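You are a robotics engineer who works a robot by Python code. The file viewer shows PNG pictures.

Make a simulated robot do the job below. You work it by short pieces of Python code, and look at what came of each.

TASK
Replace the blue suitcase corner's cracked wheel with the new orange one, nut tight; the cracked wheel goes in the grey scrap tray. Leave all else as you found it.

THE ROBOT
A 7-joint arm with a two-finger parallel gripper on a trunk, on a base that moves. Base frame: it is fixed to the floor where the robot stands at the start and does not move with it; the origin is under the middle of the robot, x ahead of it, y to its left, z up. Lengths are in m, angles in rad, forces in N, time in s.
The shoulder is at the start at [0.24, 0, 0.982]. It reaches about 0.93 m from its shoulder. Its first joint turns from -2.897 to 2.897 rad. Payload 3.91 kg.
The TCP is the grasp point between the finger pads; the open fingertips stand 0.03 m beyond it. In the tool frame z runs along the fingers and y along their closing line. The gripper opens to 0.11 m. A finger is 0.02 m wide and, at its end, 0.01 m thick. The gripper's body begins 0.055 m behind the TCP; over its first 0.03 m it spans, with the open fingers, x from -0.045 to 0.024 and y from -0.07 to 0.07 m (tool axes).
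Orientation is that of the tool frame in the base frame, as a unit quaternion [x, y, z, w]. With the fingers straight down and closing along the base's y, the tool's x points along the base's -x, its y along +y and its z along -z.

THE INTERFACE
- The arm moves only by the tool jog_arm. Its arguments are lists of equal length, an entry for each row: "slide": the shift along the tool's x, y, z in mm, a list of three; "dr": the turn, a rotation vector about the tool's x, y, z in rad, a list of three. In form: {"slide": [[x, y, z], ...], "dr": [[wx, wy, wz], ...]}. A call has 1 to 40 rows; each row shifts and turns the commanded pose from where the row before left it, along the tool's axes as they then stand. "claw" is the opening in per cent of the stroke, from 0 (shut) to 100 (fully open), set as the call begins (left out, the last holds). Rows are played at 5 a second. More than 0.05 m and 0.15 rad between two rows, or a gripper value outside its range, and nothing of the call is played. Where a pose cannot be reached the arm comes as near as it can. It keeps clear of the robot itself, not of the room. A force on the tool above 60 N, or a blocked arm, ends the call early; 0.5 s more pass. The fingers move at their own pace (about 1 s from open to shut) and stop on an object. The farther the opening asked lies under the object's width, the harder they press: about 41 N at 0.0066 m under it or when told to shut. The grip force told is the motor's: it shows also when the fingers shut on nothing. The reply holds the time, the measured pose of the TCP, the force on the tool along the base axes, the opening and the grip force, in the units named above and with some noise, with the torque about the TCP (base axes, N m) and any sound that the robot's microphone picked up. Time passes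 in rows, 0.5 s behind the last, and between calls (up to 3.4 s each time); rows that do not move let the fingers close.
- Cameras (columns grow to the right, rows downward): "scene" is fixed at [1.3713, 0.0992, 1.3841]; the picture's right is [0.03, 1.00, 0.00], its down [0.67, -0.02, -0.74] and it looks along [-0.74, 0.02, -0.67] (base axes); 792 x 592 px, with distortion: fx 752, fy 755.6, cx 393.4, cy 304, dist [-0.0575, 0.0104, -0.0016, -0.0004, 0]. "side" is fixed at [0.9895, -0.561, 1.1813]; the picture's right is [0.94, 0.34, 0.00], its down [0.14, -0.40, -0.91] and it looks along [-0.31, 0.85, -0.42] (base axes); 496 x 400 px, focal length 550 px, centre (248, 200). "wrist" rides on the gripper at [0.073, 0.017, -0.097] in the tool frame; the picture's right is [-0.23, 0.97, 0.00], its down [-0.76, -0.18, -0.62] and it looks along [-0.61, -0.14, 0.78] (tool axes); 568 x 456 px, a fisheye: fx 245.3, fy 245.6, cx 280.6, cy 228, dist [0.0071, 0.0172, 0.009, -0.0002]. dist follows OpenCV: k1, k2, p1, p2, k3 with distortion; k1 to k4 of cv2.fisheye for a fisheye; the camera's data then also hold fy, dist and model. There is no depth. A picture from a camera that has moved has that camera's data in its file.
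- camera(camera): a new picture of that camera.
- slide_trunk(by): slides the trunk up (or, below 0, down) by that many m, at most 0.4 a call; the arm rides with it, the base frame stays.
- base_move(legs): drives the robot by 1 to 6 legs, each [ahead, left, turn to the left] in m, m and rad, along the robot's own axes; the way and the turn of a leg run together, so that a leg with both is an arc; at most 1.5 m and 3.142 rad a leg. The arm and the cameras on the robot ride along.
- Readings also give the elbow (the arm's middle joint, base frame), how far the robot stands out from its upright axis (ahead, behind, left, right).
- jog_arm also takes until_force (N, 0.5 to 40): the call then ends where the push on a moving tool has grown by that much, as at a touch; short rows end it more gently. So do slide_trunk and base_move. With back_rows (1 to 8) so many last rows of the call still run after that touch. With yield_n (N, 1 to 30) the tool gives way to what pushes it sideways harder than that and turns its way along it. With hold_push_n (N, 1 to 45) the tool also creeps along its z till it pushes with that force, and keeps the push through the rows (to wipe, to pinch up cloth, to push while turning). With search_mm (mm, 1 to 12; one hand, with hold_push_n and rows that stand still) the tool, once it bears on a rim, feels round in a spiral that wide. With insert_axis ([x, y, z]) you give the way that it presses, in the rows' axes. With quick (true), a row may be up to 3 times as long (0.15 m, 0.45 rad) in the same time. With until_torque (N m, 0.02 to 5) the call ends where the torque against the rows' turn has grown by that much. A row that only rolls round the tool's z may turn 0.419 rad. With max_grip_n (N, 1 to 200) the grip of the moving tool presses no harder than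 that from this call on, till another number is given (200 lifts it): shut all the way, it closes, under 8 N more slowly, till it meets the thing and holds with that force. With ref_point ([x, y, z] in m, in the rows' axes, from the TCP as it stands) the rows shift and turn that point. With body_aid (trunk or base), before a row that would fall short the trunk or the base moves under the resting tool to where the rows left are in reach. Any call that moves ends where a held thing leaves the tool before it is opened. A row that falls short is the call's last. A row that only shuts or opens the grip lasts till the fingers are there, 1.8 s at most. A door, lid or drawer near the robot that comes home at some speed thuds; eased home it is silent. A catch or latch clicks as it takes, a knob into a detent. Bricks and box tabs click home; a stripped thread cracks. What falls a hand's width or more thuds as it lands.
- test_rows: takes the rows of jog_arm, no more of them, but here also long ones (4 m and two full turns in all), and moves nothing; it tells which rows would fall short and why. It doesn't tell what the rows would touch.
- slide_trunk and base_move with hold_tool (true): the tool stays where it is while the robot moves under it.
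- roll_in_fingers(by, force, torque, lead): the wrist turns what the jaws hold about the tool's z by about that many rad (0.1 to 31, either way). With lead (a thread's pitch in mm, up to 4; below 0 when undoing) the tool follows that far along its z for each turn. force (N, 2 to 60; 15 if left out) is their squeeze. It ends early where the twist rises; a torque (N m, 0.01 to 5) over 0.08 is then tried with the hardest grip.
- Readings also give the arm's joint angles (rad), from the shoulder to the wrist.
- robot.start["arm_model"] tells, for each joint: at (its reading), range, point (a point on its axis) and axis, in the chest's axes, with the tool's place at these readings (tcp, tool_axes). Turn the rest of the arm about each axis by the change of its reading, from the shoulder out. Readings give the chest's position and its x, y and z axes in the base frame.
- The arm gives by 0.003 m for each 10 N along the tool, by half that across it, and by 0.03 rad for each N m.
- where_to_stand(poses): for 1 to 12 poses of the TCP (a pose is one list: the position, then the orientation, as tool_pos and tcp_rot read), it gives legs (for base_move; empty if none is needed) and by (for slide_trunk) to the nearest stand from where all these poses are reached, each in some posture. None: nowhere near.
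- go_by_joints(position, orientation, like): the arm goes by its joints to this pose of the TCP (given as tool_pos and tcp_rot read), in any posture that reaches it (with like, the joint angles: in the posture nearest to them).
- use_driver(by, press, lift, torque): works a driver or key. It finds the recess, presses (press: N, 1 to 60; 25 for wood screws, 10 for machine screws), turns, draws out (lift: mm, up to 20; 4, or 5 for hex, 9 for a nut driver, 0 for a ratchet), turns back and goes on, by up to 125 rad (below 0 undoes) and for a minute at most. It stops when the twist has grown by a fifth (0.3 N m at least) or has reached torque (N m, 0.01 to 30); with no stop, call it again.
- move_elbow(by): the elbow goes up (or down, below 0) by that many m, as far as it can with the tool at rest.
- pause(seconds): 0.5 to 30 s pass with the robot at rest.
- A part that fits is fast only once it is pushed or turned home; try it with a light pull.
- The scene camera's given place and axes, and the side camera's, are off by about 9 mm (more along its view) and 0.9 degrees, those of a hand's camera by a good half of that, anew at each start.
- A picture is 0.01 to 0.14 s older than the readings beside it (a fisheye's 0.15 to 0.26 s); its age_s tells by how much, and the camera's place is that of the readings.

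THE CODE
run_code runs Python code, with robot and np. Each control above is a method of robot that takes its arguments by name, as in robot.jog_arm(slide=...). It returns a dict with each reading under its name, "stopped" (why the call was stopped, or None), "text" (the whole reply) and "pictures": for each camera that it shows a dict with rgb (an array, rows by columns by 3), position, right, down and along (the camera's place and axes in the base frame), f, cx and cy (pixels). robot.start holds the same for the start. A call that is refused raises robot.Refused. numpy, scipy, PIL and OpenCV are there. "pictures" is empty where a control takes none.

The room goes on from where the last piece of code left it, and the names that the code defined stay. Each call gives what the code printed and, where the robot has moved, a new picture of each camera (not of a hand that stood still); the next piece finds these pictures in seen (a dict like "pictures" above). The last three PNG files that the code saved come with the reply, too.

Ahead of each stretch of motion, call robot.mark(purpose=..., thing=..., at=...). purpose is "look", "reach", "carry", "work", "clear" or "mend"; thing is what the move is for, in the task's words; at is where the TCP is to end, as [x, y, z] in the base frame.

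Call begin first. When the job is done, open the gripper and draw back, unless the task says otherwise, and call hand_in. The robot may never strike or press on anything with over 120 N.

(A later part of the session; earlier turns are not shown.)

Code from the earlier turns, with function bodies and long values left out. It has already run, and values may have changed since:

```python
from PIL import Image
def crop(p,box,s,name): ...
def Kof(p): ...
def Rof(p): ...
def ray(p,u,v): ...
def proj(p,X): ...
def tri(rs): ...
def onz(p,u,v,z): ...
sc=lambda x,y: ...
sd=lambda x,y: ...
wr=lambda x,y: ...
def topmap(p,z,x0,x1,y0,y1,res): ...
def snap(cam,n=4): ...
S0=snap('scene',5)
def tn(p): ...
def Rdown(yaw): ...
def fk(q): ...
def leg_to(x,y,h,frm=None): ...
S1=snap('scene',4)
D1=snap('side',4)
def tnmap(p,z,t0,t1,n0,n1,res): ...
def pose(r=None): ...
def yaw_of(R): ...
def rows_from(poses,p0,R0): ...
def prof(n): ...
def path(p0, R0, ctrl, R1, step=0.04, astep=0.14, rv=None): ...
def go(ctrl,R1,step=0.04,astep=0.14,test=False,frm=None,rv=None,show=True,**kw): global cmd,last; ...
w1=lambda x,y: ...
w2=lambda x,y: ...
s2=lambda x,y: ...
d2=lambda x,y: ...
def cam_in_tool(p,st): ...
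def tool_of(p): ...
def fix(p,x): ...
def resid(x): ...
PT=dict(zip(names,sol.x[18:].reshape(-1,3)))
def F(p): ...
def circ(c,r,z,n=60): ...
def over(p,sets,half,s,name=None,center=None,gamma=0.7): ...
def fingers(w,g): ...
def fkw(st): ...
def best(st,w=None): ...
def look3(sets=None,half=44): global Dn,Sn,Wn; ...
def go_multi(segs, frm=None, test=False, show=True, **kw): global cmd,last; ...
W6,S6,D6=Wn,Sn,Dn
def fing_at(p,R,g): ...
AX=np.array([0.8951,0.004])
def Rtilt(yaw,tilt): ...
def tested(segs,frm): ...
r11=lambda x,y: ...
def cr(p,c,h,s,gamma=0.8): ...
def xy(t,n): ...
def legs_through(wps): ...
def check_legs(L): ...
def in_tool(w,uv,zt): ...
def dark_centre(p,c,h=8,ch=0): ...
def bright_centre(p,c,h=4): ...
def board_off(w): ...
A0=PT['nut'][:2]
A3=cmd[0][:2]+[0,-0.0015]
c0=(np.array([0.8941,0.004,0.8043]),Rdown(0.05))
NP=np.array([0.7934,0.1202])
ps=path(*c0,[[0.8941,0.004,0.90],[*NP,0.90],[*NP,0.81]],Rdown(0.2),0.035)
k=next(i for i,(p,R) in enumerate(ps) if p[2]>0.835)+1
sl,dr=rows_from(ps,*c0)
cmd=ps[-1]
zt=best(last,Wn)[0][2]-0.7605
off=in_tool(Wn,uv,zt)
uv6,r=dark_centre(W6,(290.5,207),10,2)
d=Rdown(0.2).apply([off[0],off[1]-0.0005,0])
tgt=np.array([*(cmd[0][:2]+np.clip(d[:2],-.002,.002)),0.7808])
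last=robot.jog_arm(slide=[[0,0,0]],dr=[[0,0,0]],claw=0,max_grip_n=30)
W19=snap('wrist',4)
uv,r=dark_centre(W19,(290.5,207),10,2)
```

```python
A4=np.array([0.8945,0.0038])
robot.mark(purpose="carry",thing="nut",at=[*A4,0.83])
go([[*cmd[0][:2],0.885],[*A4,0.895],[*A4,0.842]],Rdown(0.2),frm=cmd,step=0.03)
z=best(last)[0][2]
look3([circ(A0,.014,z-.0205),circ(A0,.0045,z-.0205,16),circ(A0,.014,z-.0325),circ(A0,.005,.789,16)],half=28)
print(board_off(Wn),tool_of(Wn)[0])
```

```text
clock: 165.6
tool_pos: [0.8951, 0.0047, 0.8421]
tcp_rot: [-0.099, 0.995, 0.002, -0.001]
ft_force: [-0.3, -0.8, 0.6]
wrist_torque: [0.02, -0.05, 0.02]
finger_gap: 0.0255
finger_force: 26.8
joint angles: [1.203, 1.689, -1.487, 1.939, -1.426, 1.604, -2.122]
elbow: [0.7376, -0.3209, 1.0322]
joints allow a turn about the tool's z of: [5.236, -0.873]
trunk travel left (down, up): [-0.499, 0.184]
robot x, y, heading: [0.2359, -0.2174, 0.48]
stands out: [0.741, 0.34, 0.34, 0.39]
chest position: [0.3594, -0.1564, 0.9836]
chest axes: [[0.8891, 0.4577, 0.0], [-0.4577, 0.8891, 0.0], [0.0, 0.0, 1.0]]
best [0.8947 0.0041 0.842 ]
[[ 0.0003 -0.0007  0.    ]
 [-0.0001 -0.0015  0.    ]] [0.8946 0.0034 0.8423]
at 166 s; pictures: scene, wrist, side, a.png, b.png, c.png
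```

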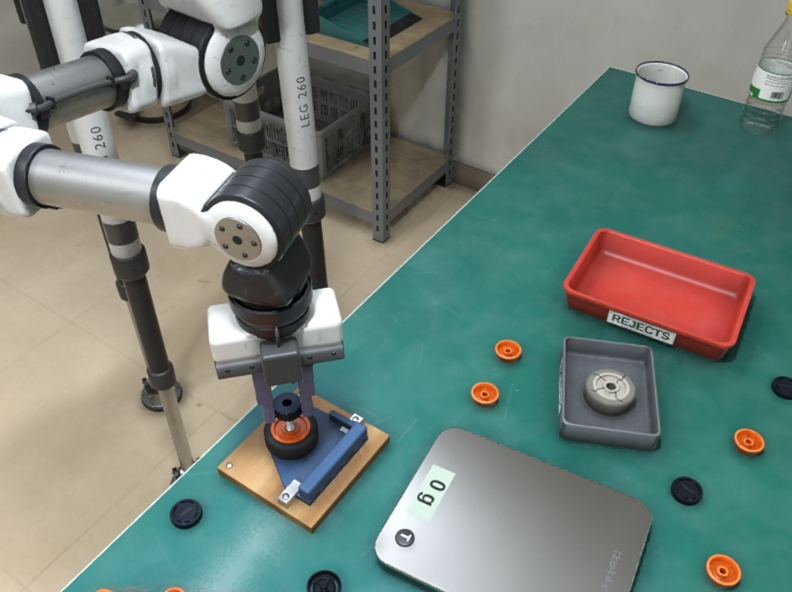

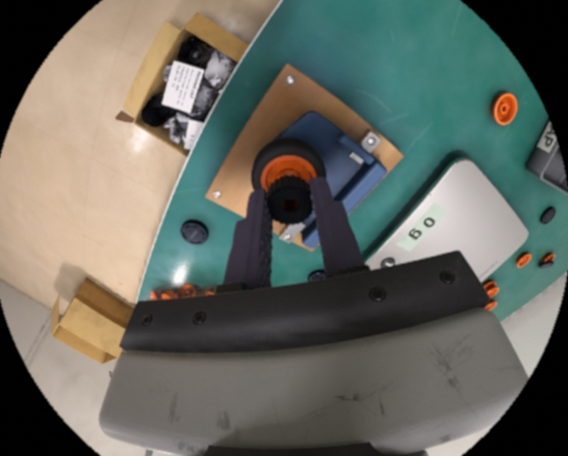

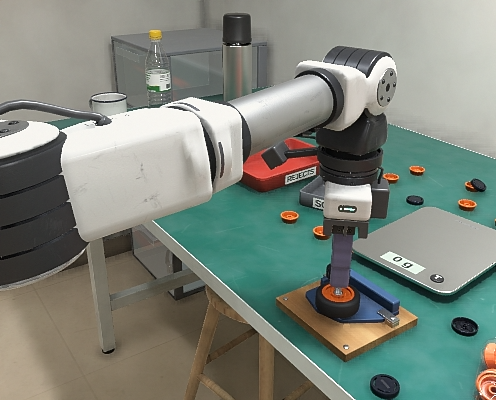

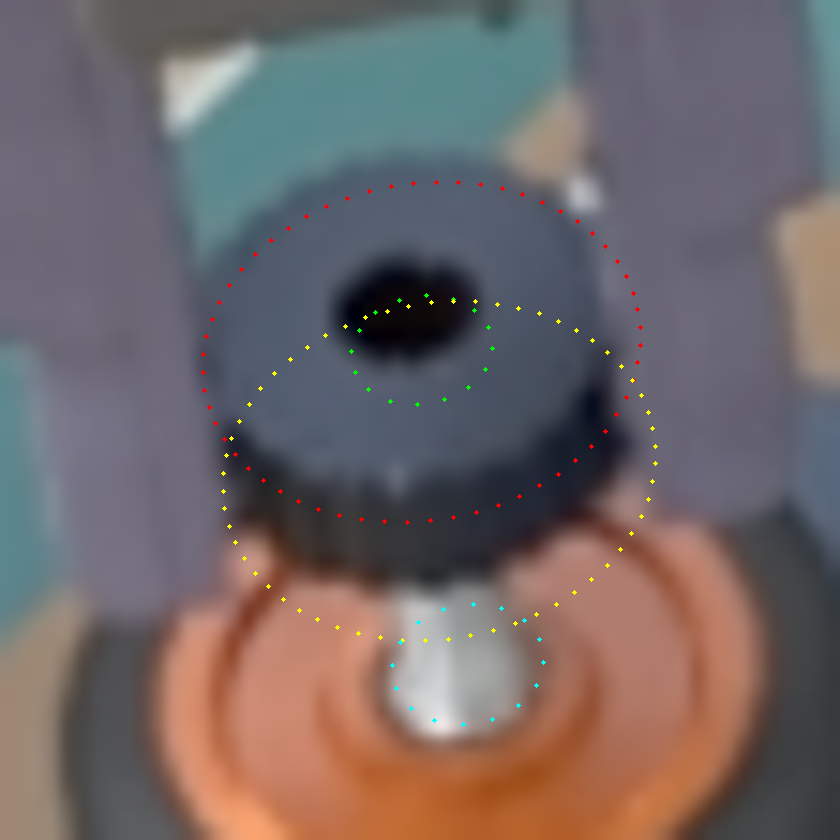

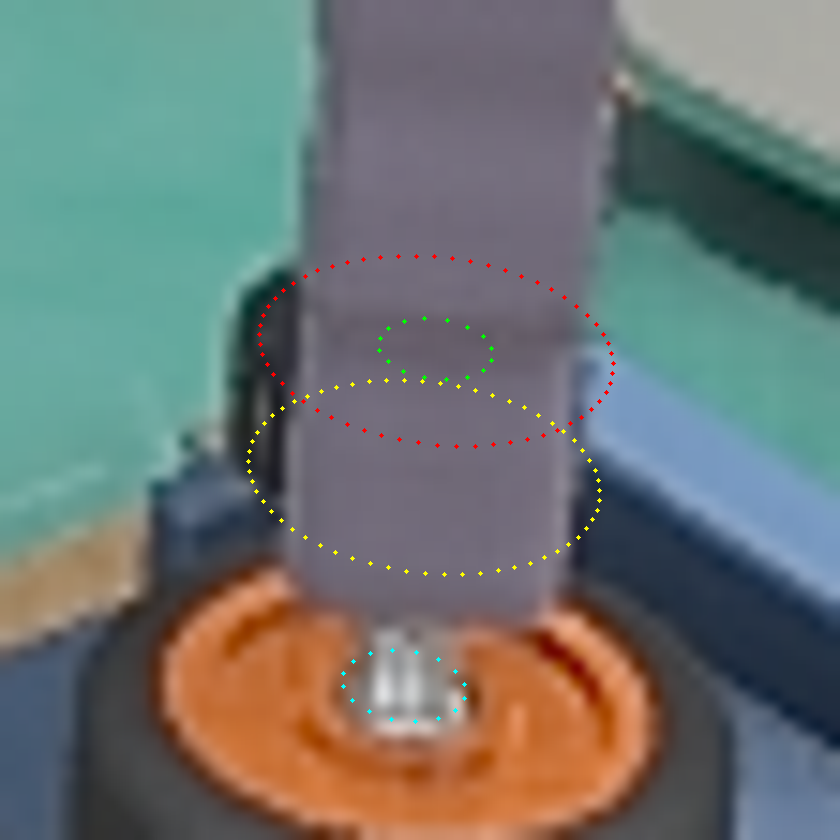

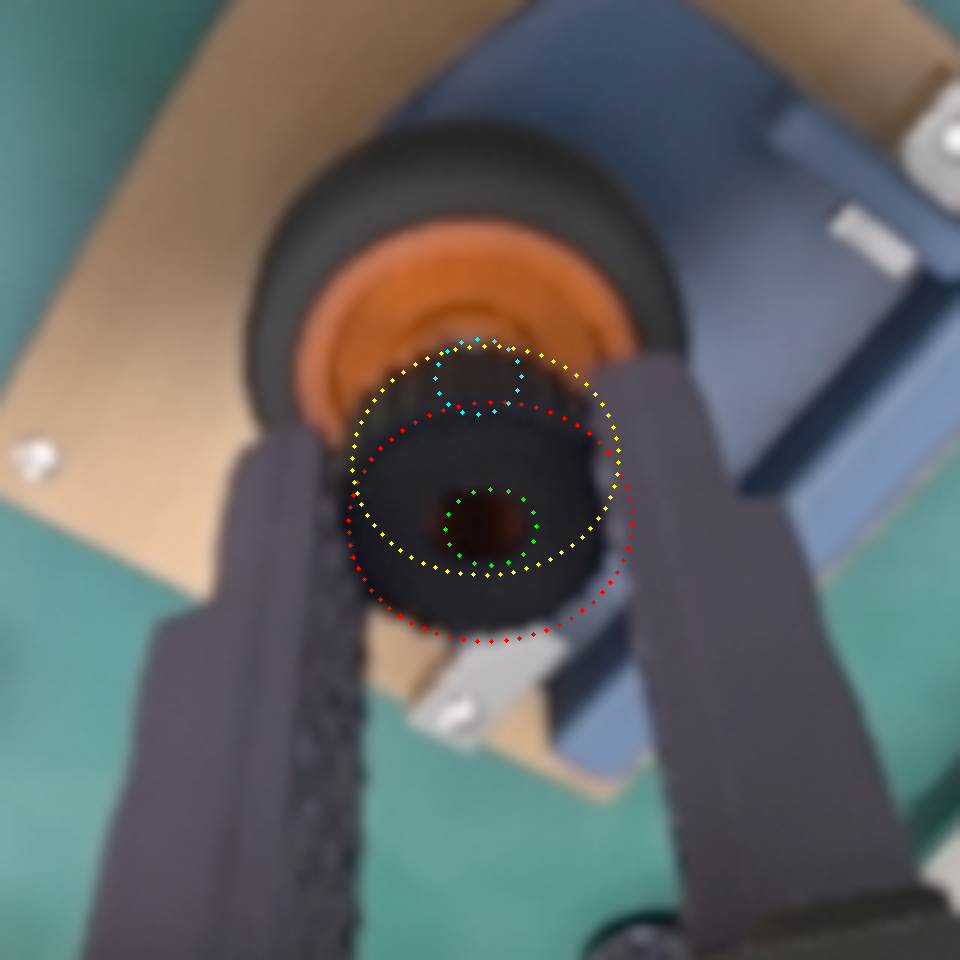

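```python
uvs,r=dark_centre(Sn,(287,403),7,2); print(uvs,r)
tip=bright_centre(S1,(289,417),6); print(tip, proj(F(S1),PT['nut']))
e_s=uvs-proj(F(Sn),[*A0,z-.0205])[0]-(tip-proj(F(S1),PT['nut'])[0]); print(e_s)
J=np.array([np.r_[proj(F(Sn),np.r_[A0,z-.02]+d)[0]-proj(F(Sn),np.r_[A0,z-.02])[0],(proj(F(Dn),np.r_[A0,z-.02]+d)-proj(F(Dn),np.r_[A0,z-.02]))[0,0]] for d in np.eye(3)*.001]).T
dd=np.linalg.solve(J,np.r_[e_s,-1.7]); print(dd)
A5=cmd[0][:2]-np.clip(dd[:2],-2.2,2.2)/1000*0.9
go_multi([([*A5,0.839],Rdown(0.2),0.004),([*A5,0.826],Rdown(0.2),0.001)],frm=cmd,until_force=4)
z=best(last)[0][2]
look3([circ(A0,.014,.8092),circ(A0,.0045,.8092,16),circ(A0,.005,.789,16)],half=28)
```

```text
[286.5707 402.2893] 4.104939658491269
[288.9525 417.0761] [[289.4242 416.9772]]
[-0.5957 -2.6367]
[-2.0586 -0.5722  1.4683]
clock: 168.9
tool_pos: [0.8965, 0.0053, 0.8279]
tcp_rot: [-0.099, 0.995, 0.0, 0.0]
ft_force: [-0.3, 0.9, 2.7]
wrist_torque: [-0.1, 0.01, 0.02]
finger_gap: 0.0255
finger_force: 27.0
joint angles: [1.199, 1.674, -1.513, 1.937, -1.452, 1.588, -2.124]
elbow: [0.7381, -0.3203, 1.0236]
joints allow a turn about the tool's z of: [5.236, -0.873]
trunk travel left (down, up): [-0.499, 0.184]
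robot x, y, heading: [0.236, -0.2174, 0.48]
stands out: [0.743, 0.34, 0.34, 0.39]
chest position: [0.3593, -0.1564, 0.9837]
chest axes: [[0.8891, 0.4576, 0.0002], [-0.4576, 0.8891, -0.0001], [-0.0002, 0.0, 1.0]]
best [0.8964 0.0044 0.8281]
at 169 s; pictures: scene, wrist, side, a.png, b.png, c.png
```

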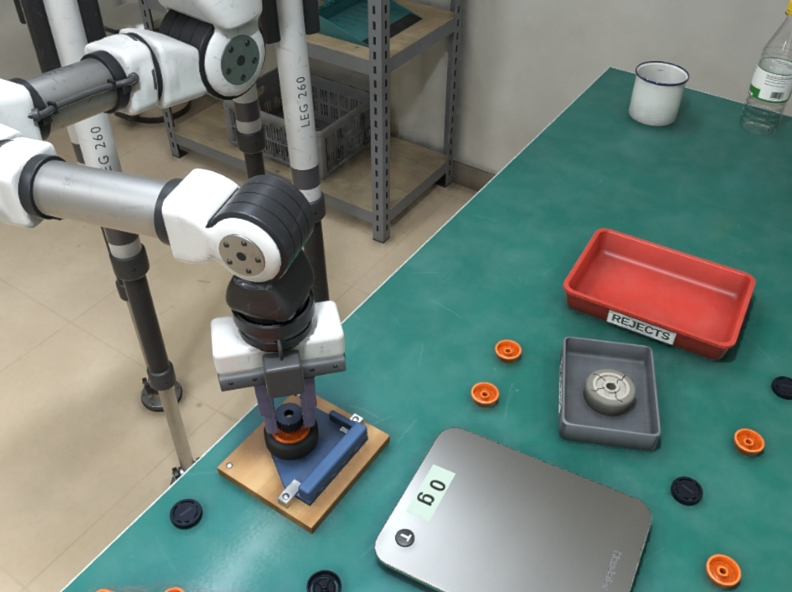

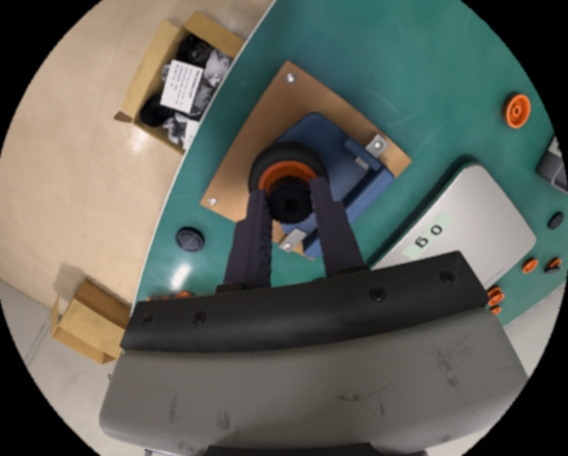

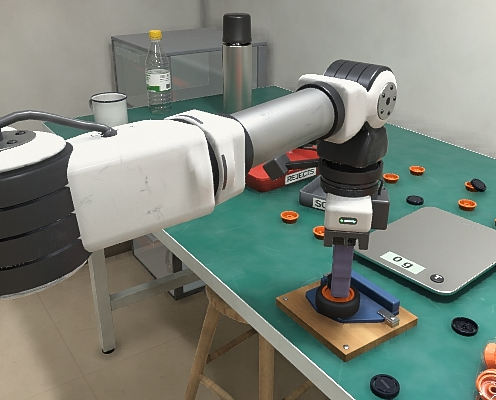

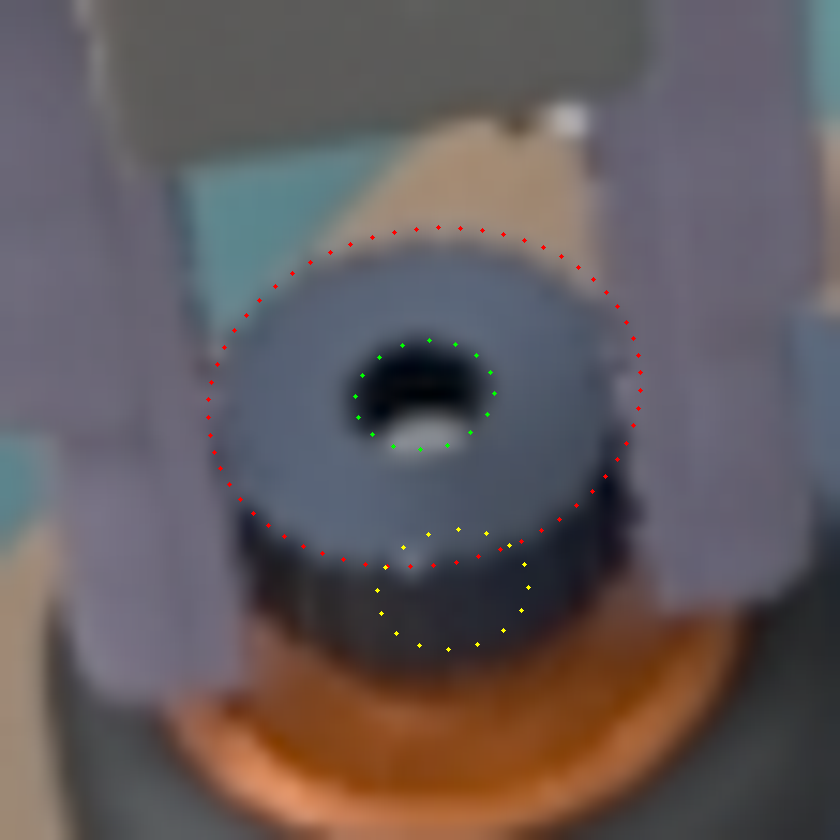

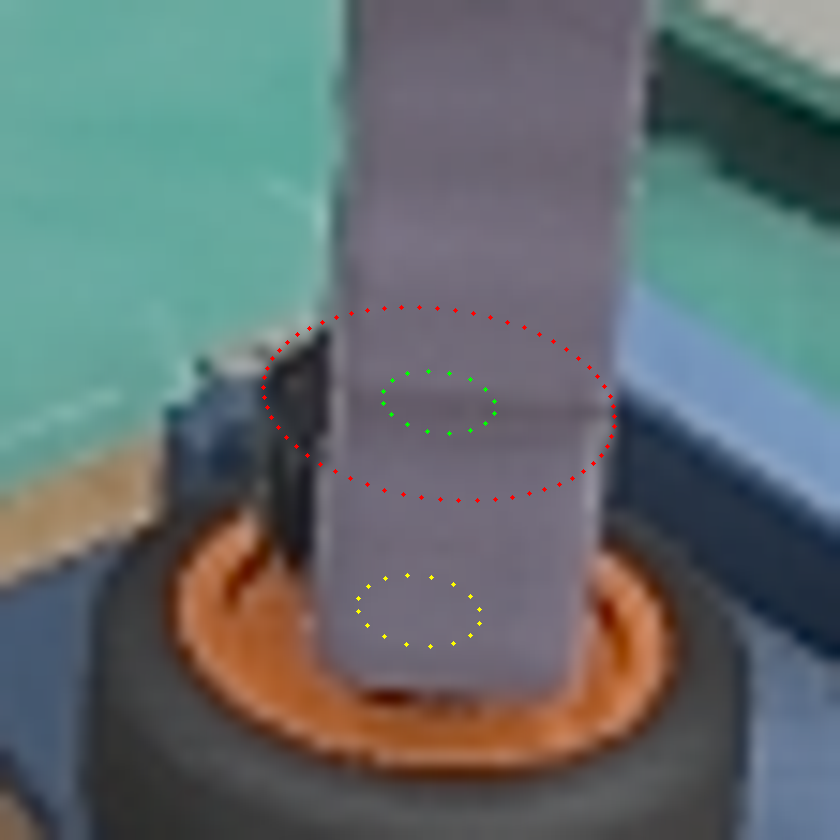

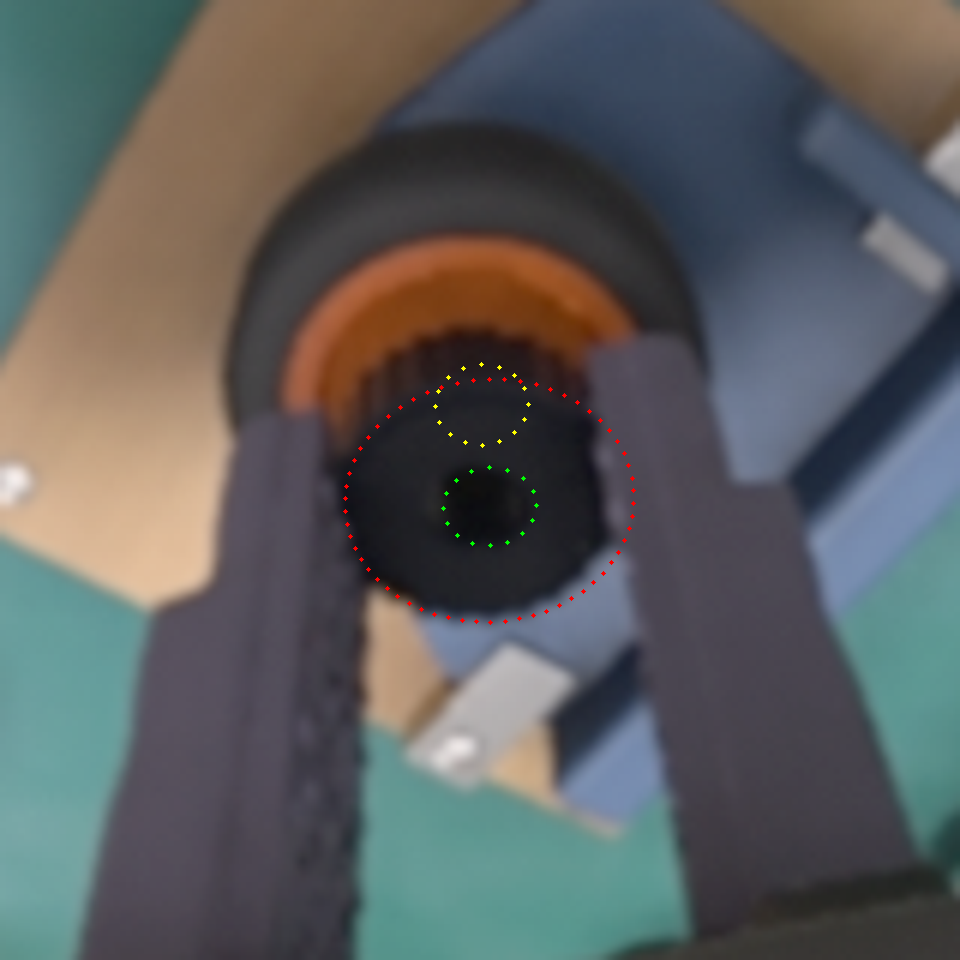

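```python
robot.mark(purpose="work",thing="nut",at=[*AX,0.821])
last=robot.jog_arm(slide=[[0,0,0]],dr=[[0,0,0]],max_grip_n=200); print(last['mean force'] if 'mean force' in last else '',last['finger_force'])
last=robot.roll_in_fingers(by=31,force=20,lead=1.25,torque=0.6); print(last['text'])
look3([circ(A0,.014,.802),circ(A0,.004,.8028,16)],half=36)
```

```text
[-0.31, 0.78, 2.48] 40.5
clock: 232.4
tool_pos: [0.8945, 0.0056, 0.8224]
tcp_rot: [0.71, -0.705, 0.005, 0.007]
ft_force: [0.3, 0.3, -0.5]
mean force: [0.01, -0.23, -0.6]
wrist_torque: [0.0, -0.01, 0.0]
finger_gap: 0.0393
finger_force: 0.1
joint angles: [1.143, 2.105, -1.841, 1.943, -1.136, 1.176, 2.672]
elbow: [0.7156, -0.2786, 1.1577]
trunk travel left (down, up): [-0.497, 0.185]
robot x, y, heading: [0.236, -0.2174, 0.48]
stands out: [0.752, 0.34, 0.34, 0.352]
chest position: [0.359, -0.155, 0.9831]
chest axes: [[0.8891, 0.4577, 0.0001], [-0.4577, 0.8891, -0.0001], [-0.0001, 0.0, 1.0]]
fingers rolled: 30.02
strokes: 10
best [0.8948 0.0051 0.8233]
at 232 s; pictures: scene, wrist, side, a.png, b.png, c.png
```

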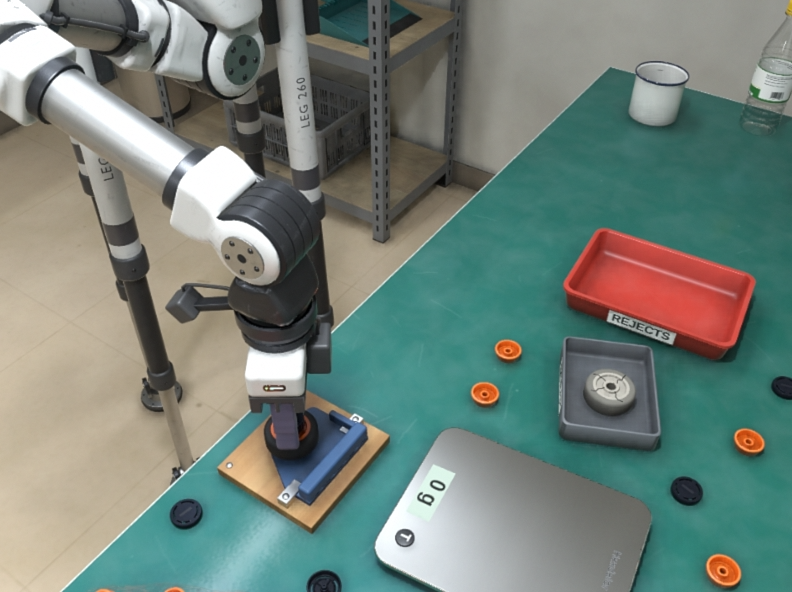

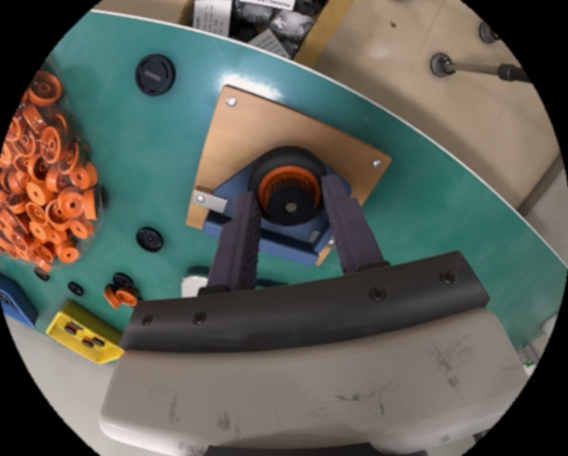

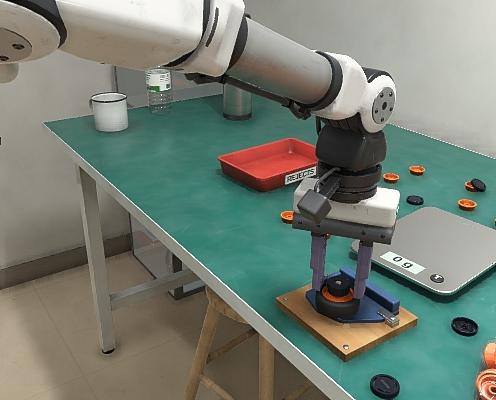

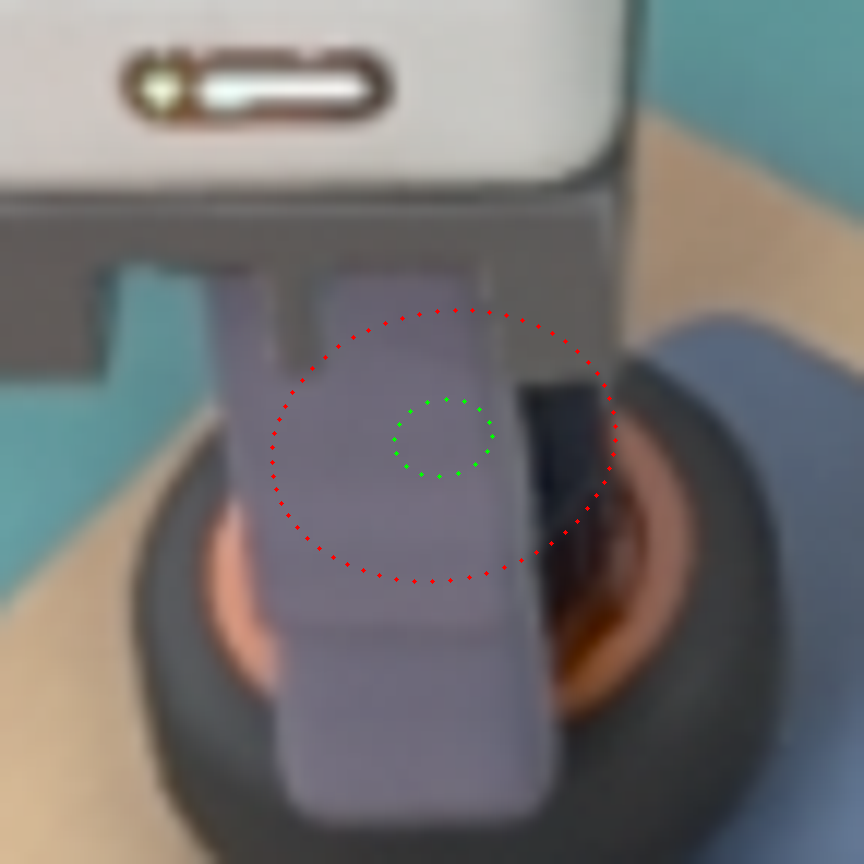

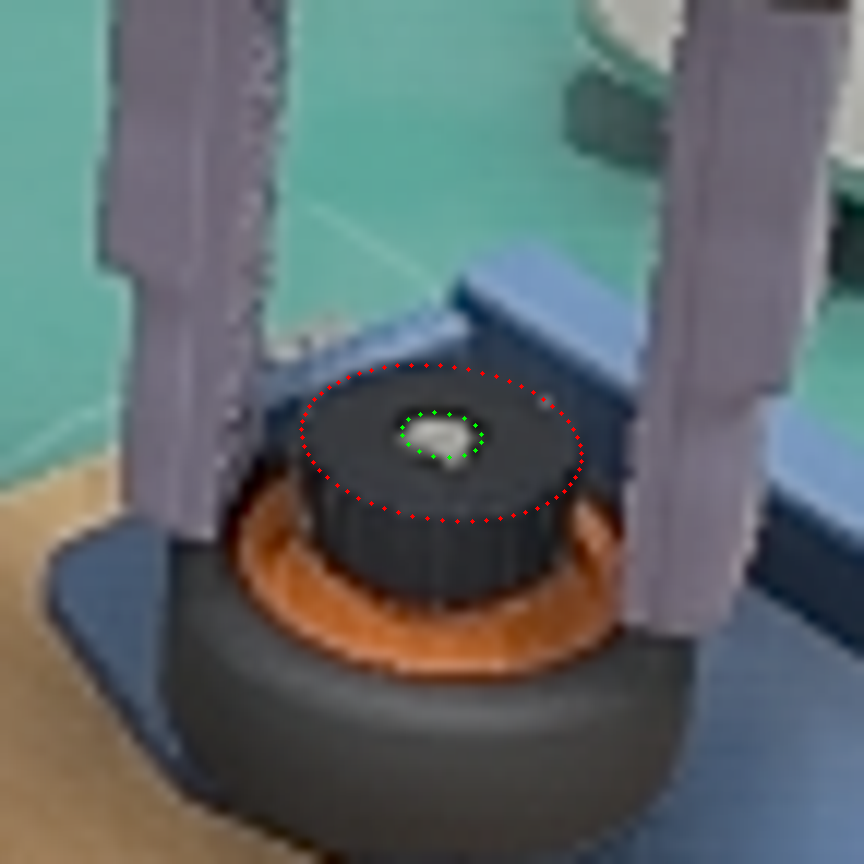

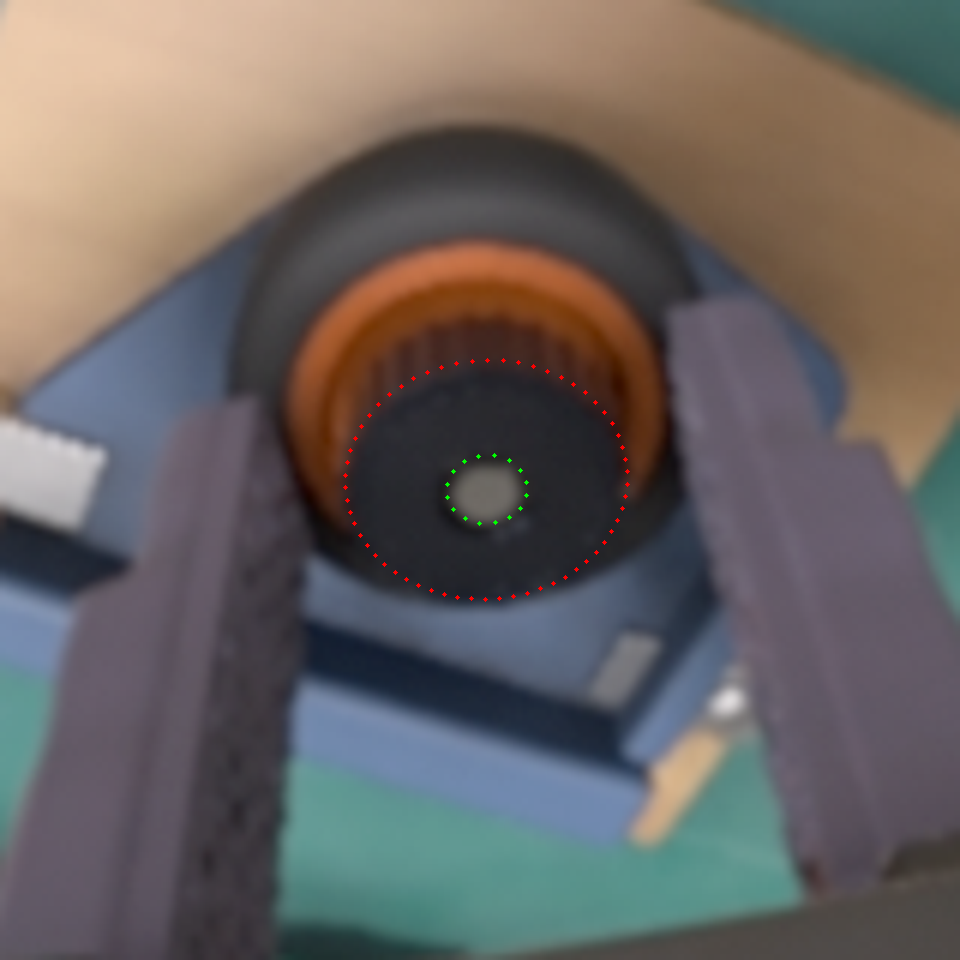

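```python
robot.mark(purpose="work",thing="nut",at=[*AX,0.821])
last=robot.roll_in_fingers(by=12,force=20,lead=1.25,torque=0.6); print(last['text'])
look3([circ(A0,.014,.802),circ(A0,.004,.8028,16)],half=36)
```

```text
clock: 253.5
tool_pos: [0.8944, 0.0057, 0.8226]
tcp_rot: [1.0, 0.025, 0.002, 0.003]
ft_force: [0.1, 0.3, -0.3]
mean force: [-0.05, -0.18, -0.18]
wrist_torque: [0.04, -0.01, -0.03]
finger_gap: 0.0395
finger_force: 0.0
joint angles: [1.183, 1.52, -1.414, 1.948, -1.566, 1.738, 1.182]
elbow: [0.7472, -0.3173, 0.9678]
trunk travel left (down, up): [-0.497, 0.185]
robot x, y, heading: [0.2359, -0.2174, 0.48]
stands out: [0.776, 0.34, 0.34, 0.391]
chest position: [0.359, -0.1551, 0.9827]
chest axes: [[0.8891, 0.4577, 0.0], [-0.4577, 0.8891, 0.0], [0.0, 0.0, 1.0]]
fingers rolled: 1.484
strokes: 4
stopped: the twist at the wrist rose to the torque asked for
best [0.8948 0.006  0.8235]
at 254 s; pictures: scene, wrist, side, a.png, b.png, c.png
```

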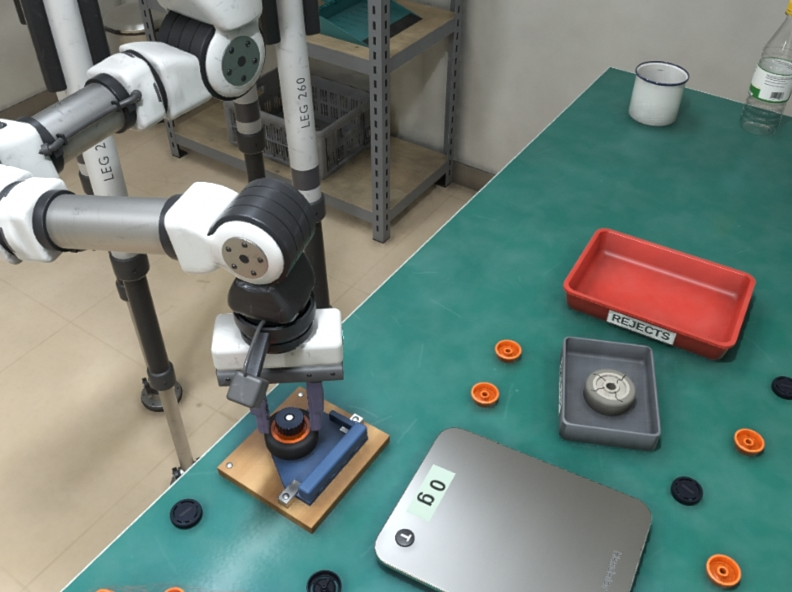

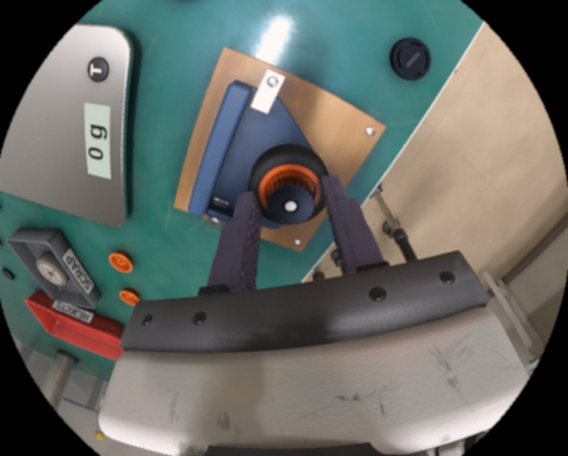

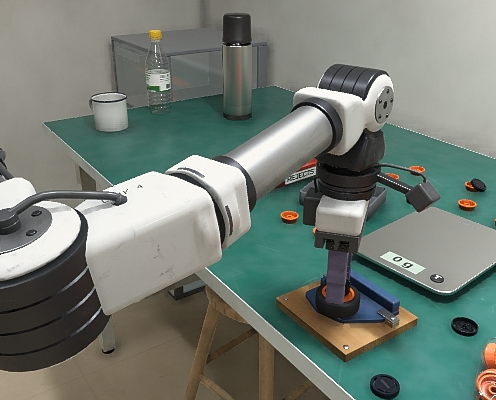

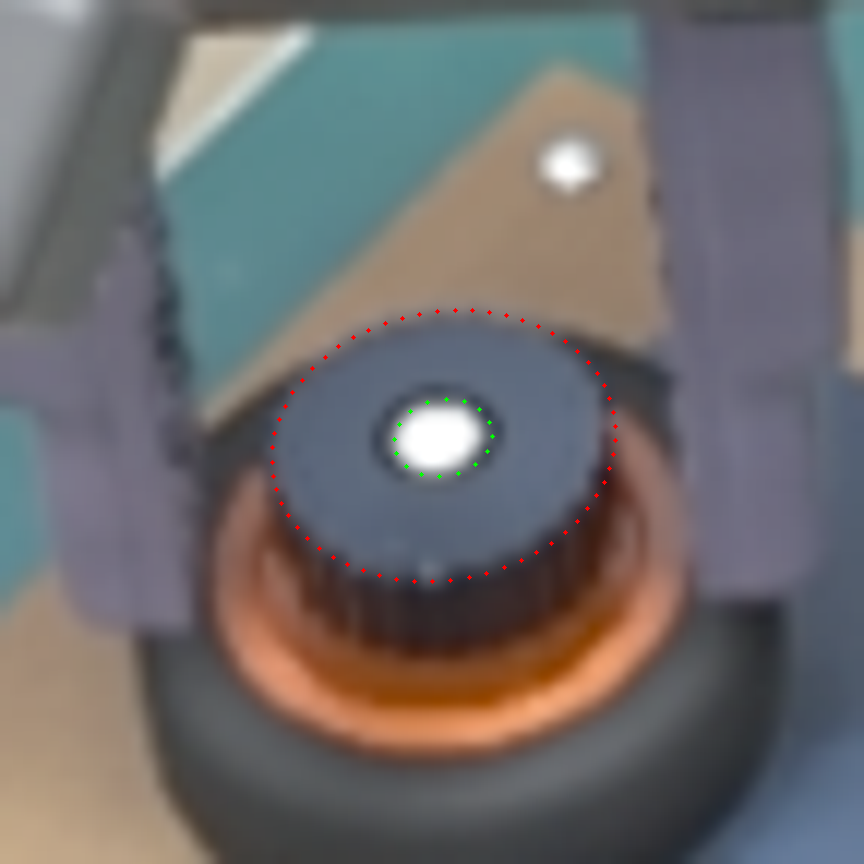

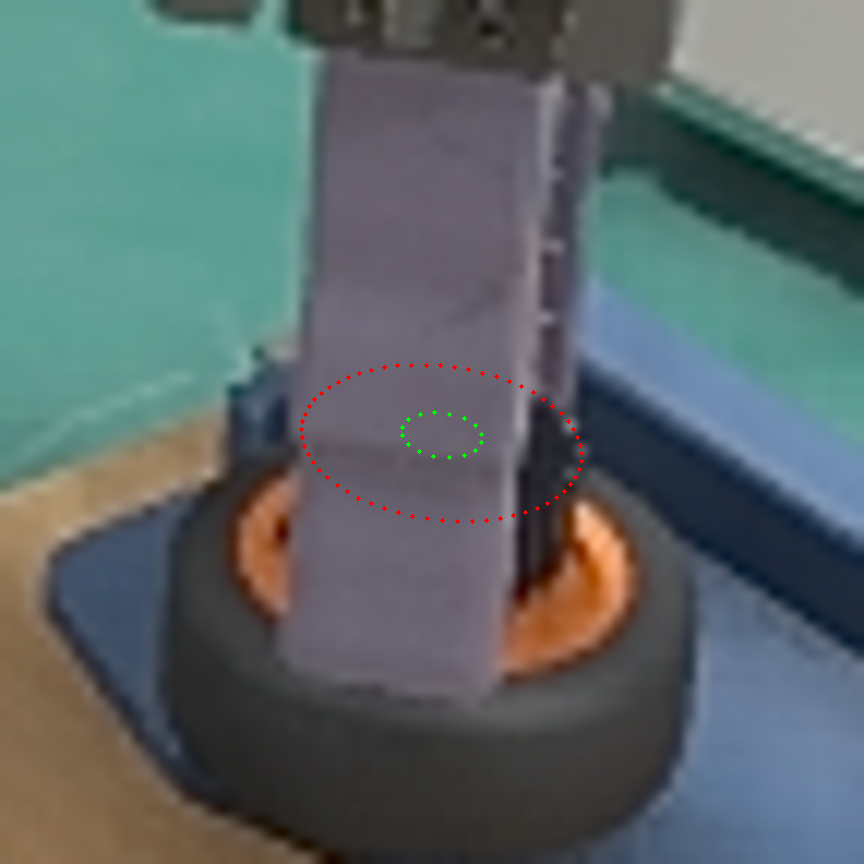

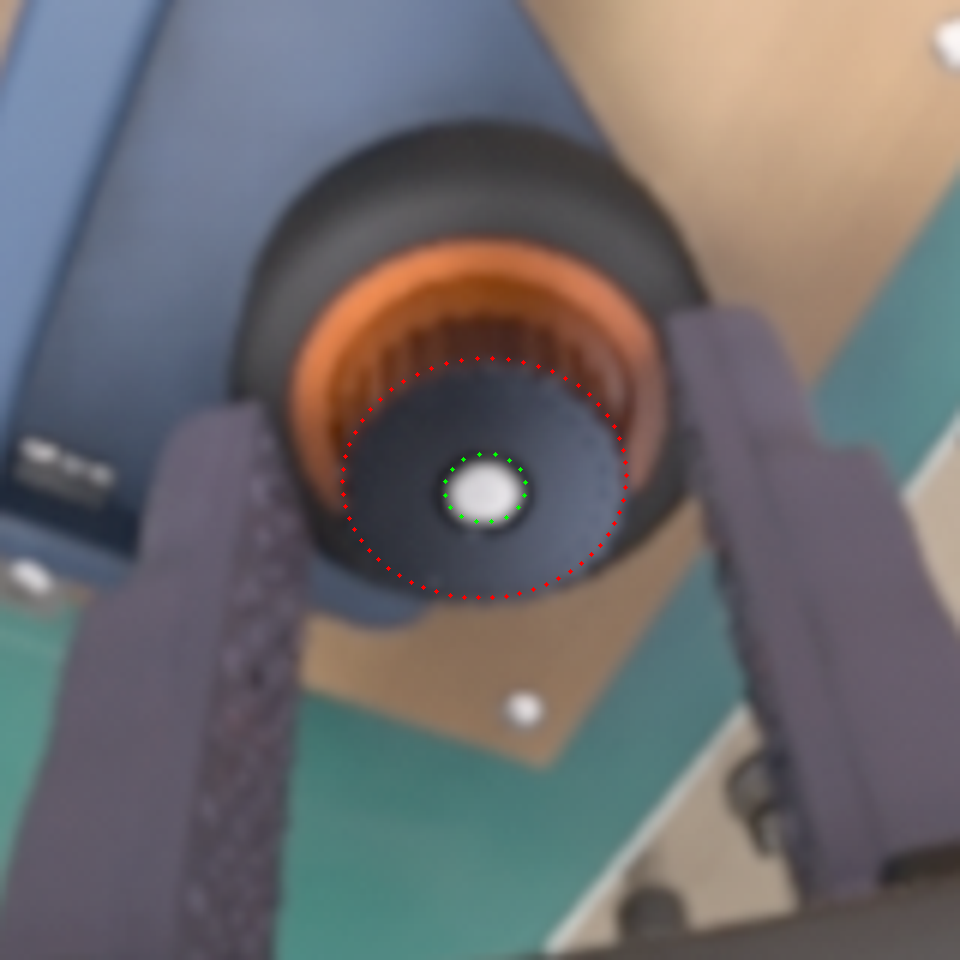

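```python
c0=best(last,Wn); end=np.array([0.80,-0.06,0.99])
segs=[([c0[0]+[0,0,0.12],end],c0[1],0.04)]
if tested(segs,c0):
    robot.mark(purpose="clear",thing="nut",at=end.tolist())
    go_multi(segs,frm=c0,claw=100)
    look3()
    Image.fromarray(np.vstack([np.hstack([cr(S1,(291,430),36,7),cr(Sn,(291,430),36,7)]),np.hstack([cr(D1,(338,296),36,7),cr(Dn,(338,296),36,7)])])).save('a.png')
    Image.fromarray(np.clip(np.abs(Sn['rgb'].astype(int)-S0['rgb'].astype(int))*3,0,255).astype(np.uint8)).save('b.png')
    crop(Sn,(540,320,690,460),6,'c.png')
```

```text
8 every row is in reach
clock: 255.5
tool_pos: [0.7996, -0.0615, 0.9913]
tcp_rot: [1.0, 0.025, 0.003, 0.002]
ft_force: [0.0, -0.5, -0.2]
wrist_torque: [0.01, -0.03, 0.0]
finger_gap: 0.1098
finger_force: 0.0
joint angles: [1.48, 1.864, -1.103, 2.119, -1.073, 1.791, 1.187]
elbow: [0.6538, -0.3784, 1.1052]
joints allow a turn about the tool's z of: [0.524, -4.189]
trunk travel left (down, up): [-0.497, 0.185]
robot x, y, heading: [0.236, -0.2174, 0.48]
stands out: [0.661, 0.34, 0.34, 0.41]
chest position: [0.3595, -0.1554, 0.9823]
chest axes: [[0.8891, 0.4577, 0.0], [-0.4577, 0.8891, 0.0], [0.0, 0.0, 1.0]]
best [ 0.8002 -0.061   0.9917]
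at 256 s; pictures: scene, wrist, side, a.png, b.png, c.png
```

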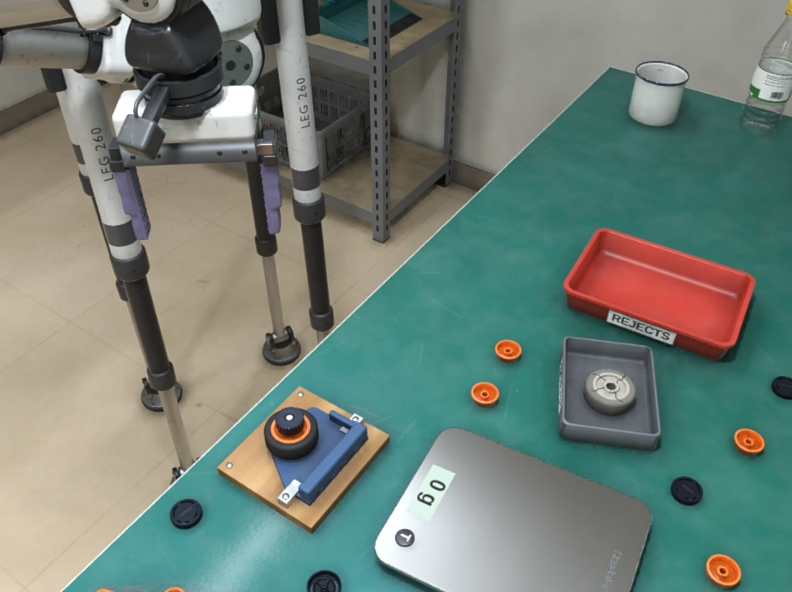

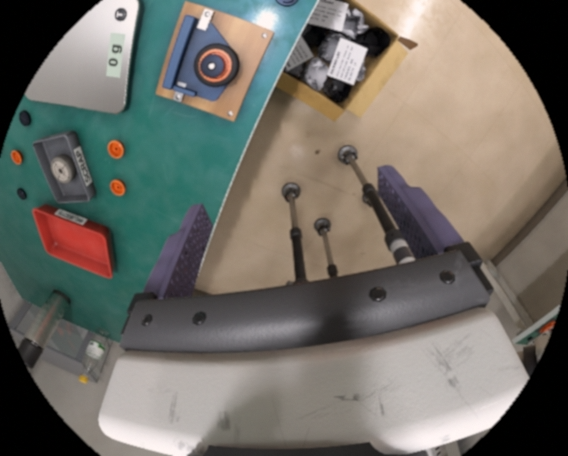

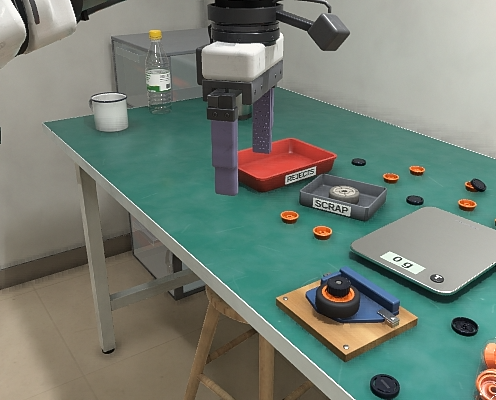

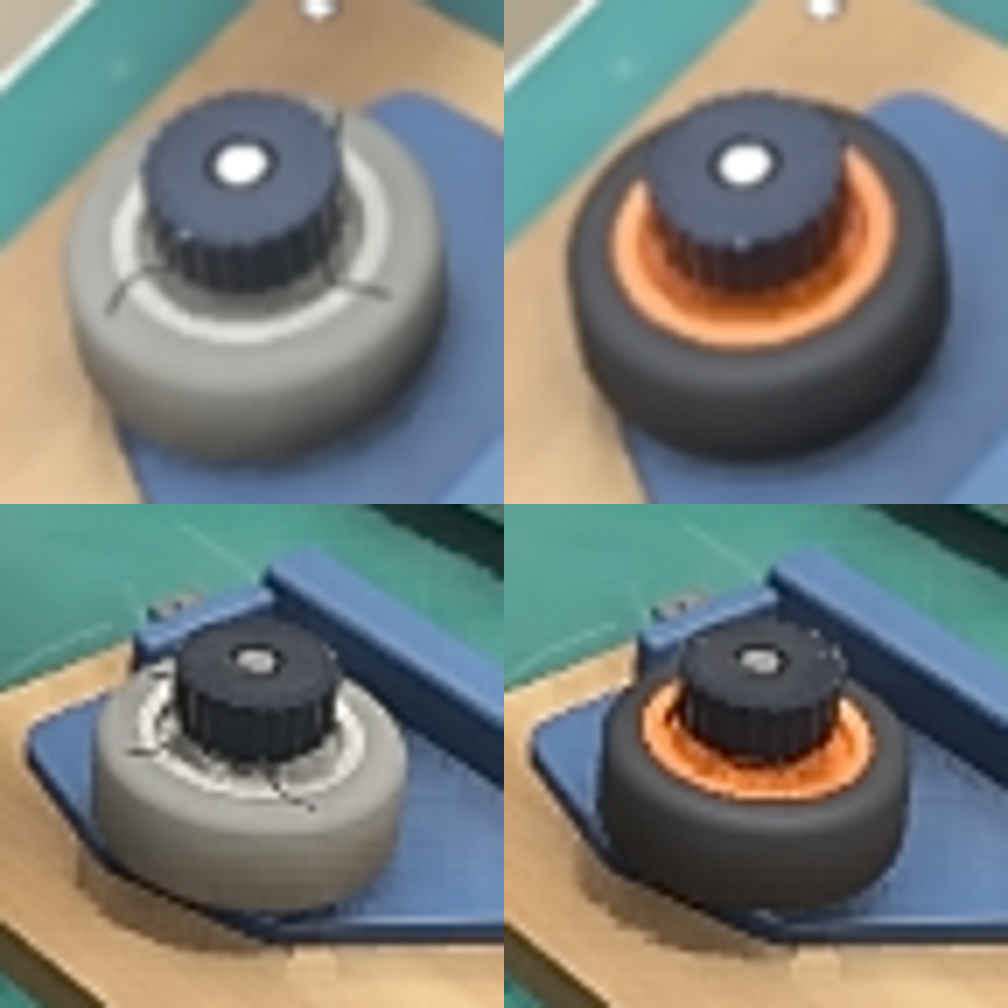

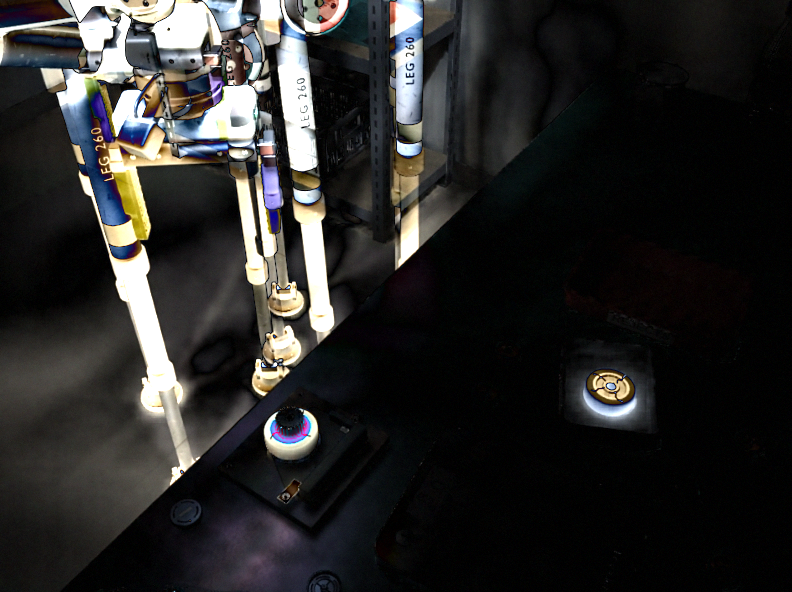

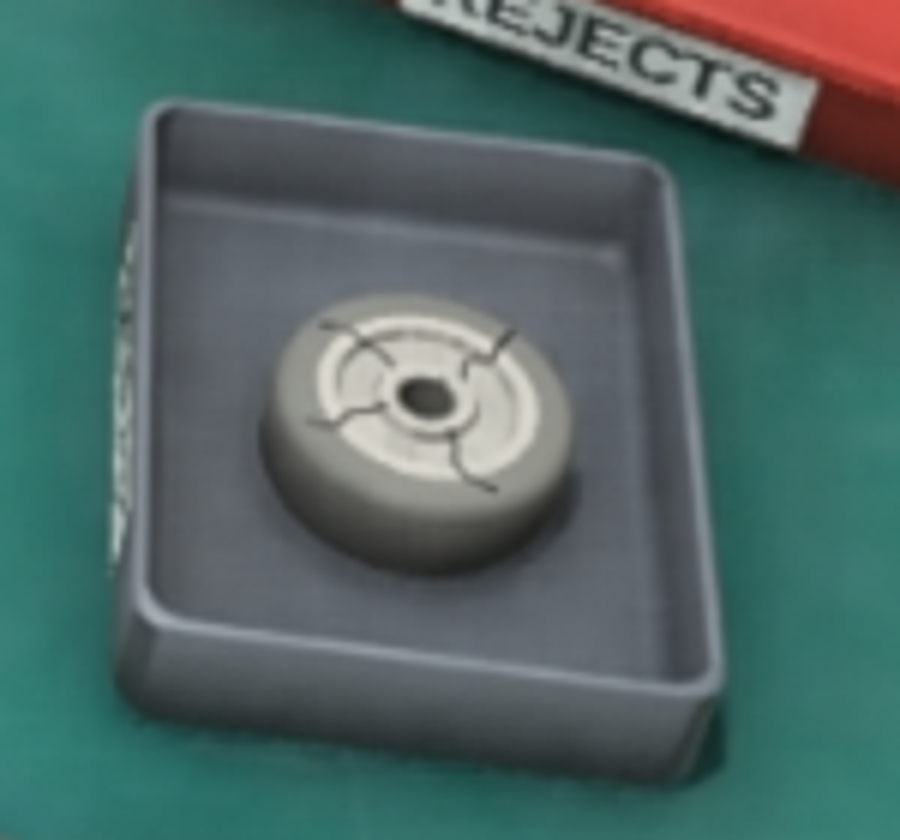

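Request:
hand_in()

```text
Handed in.
```

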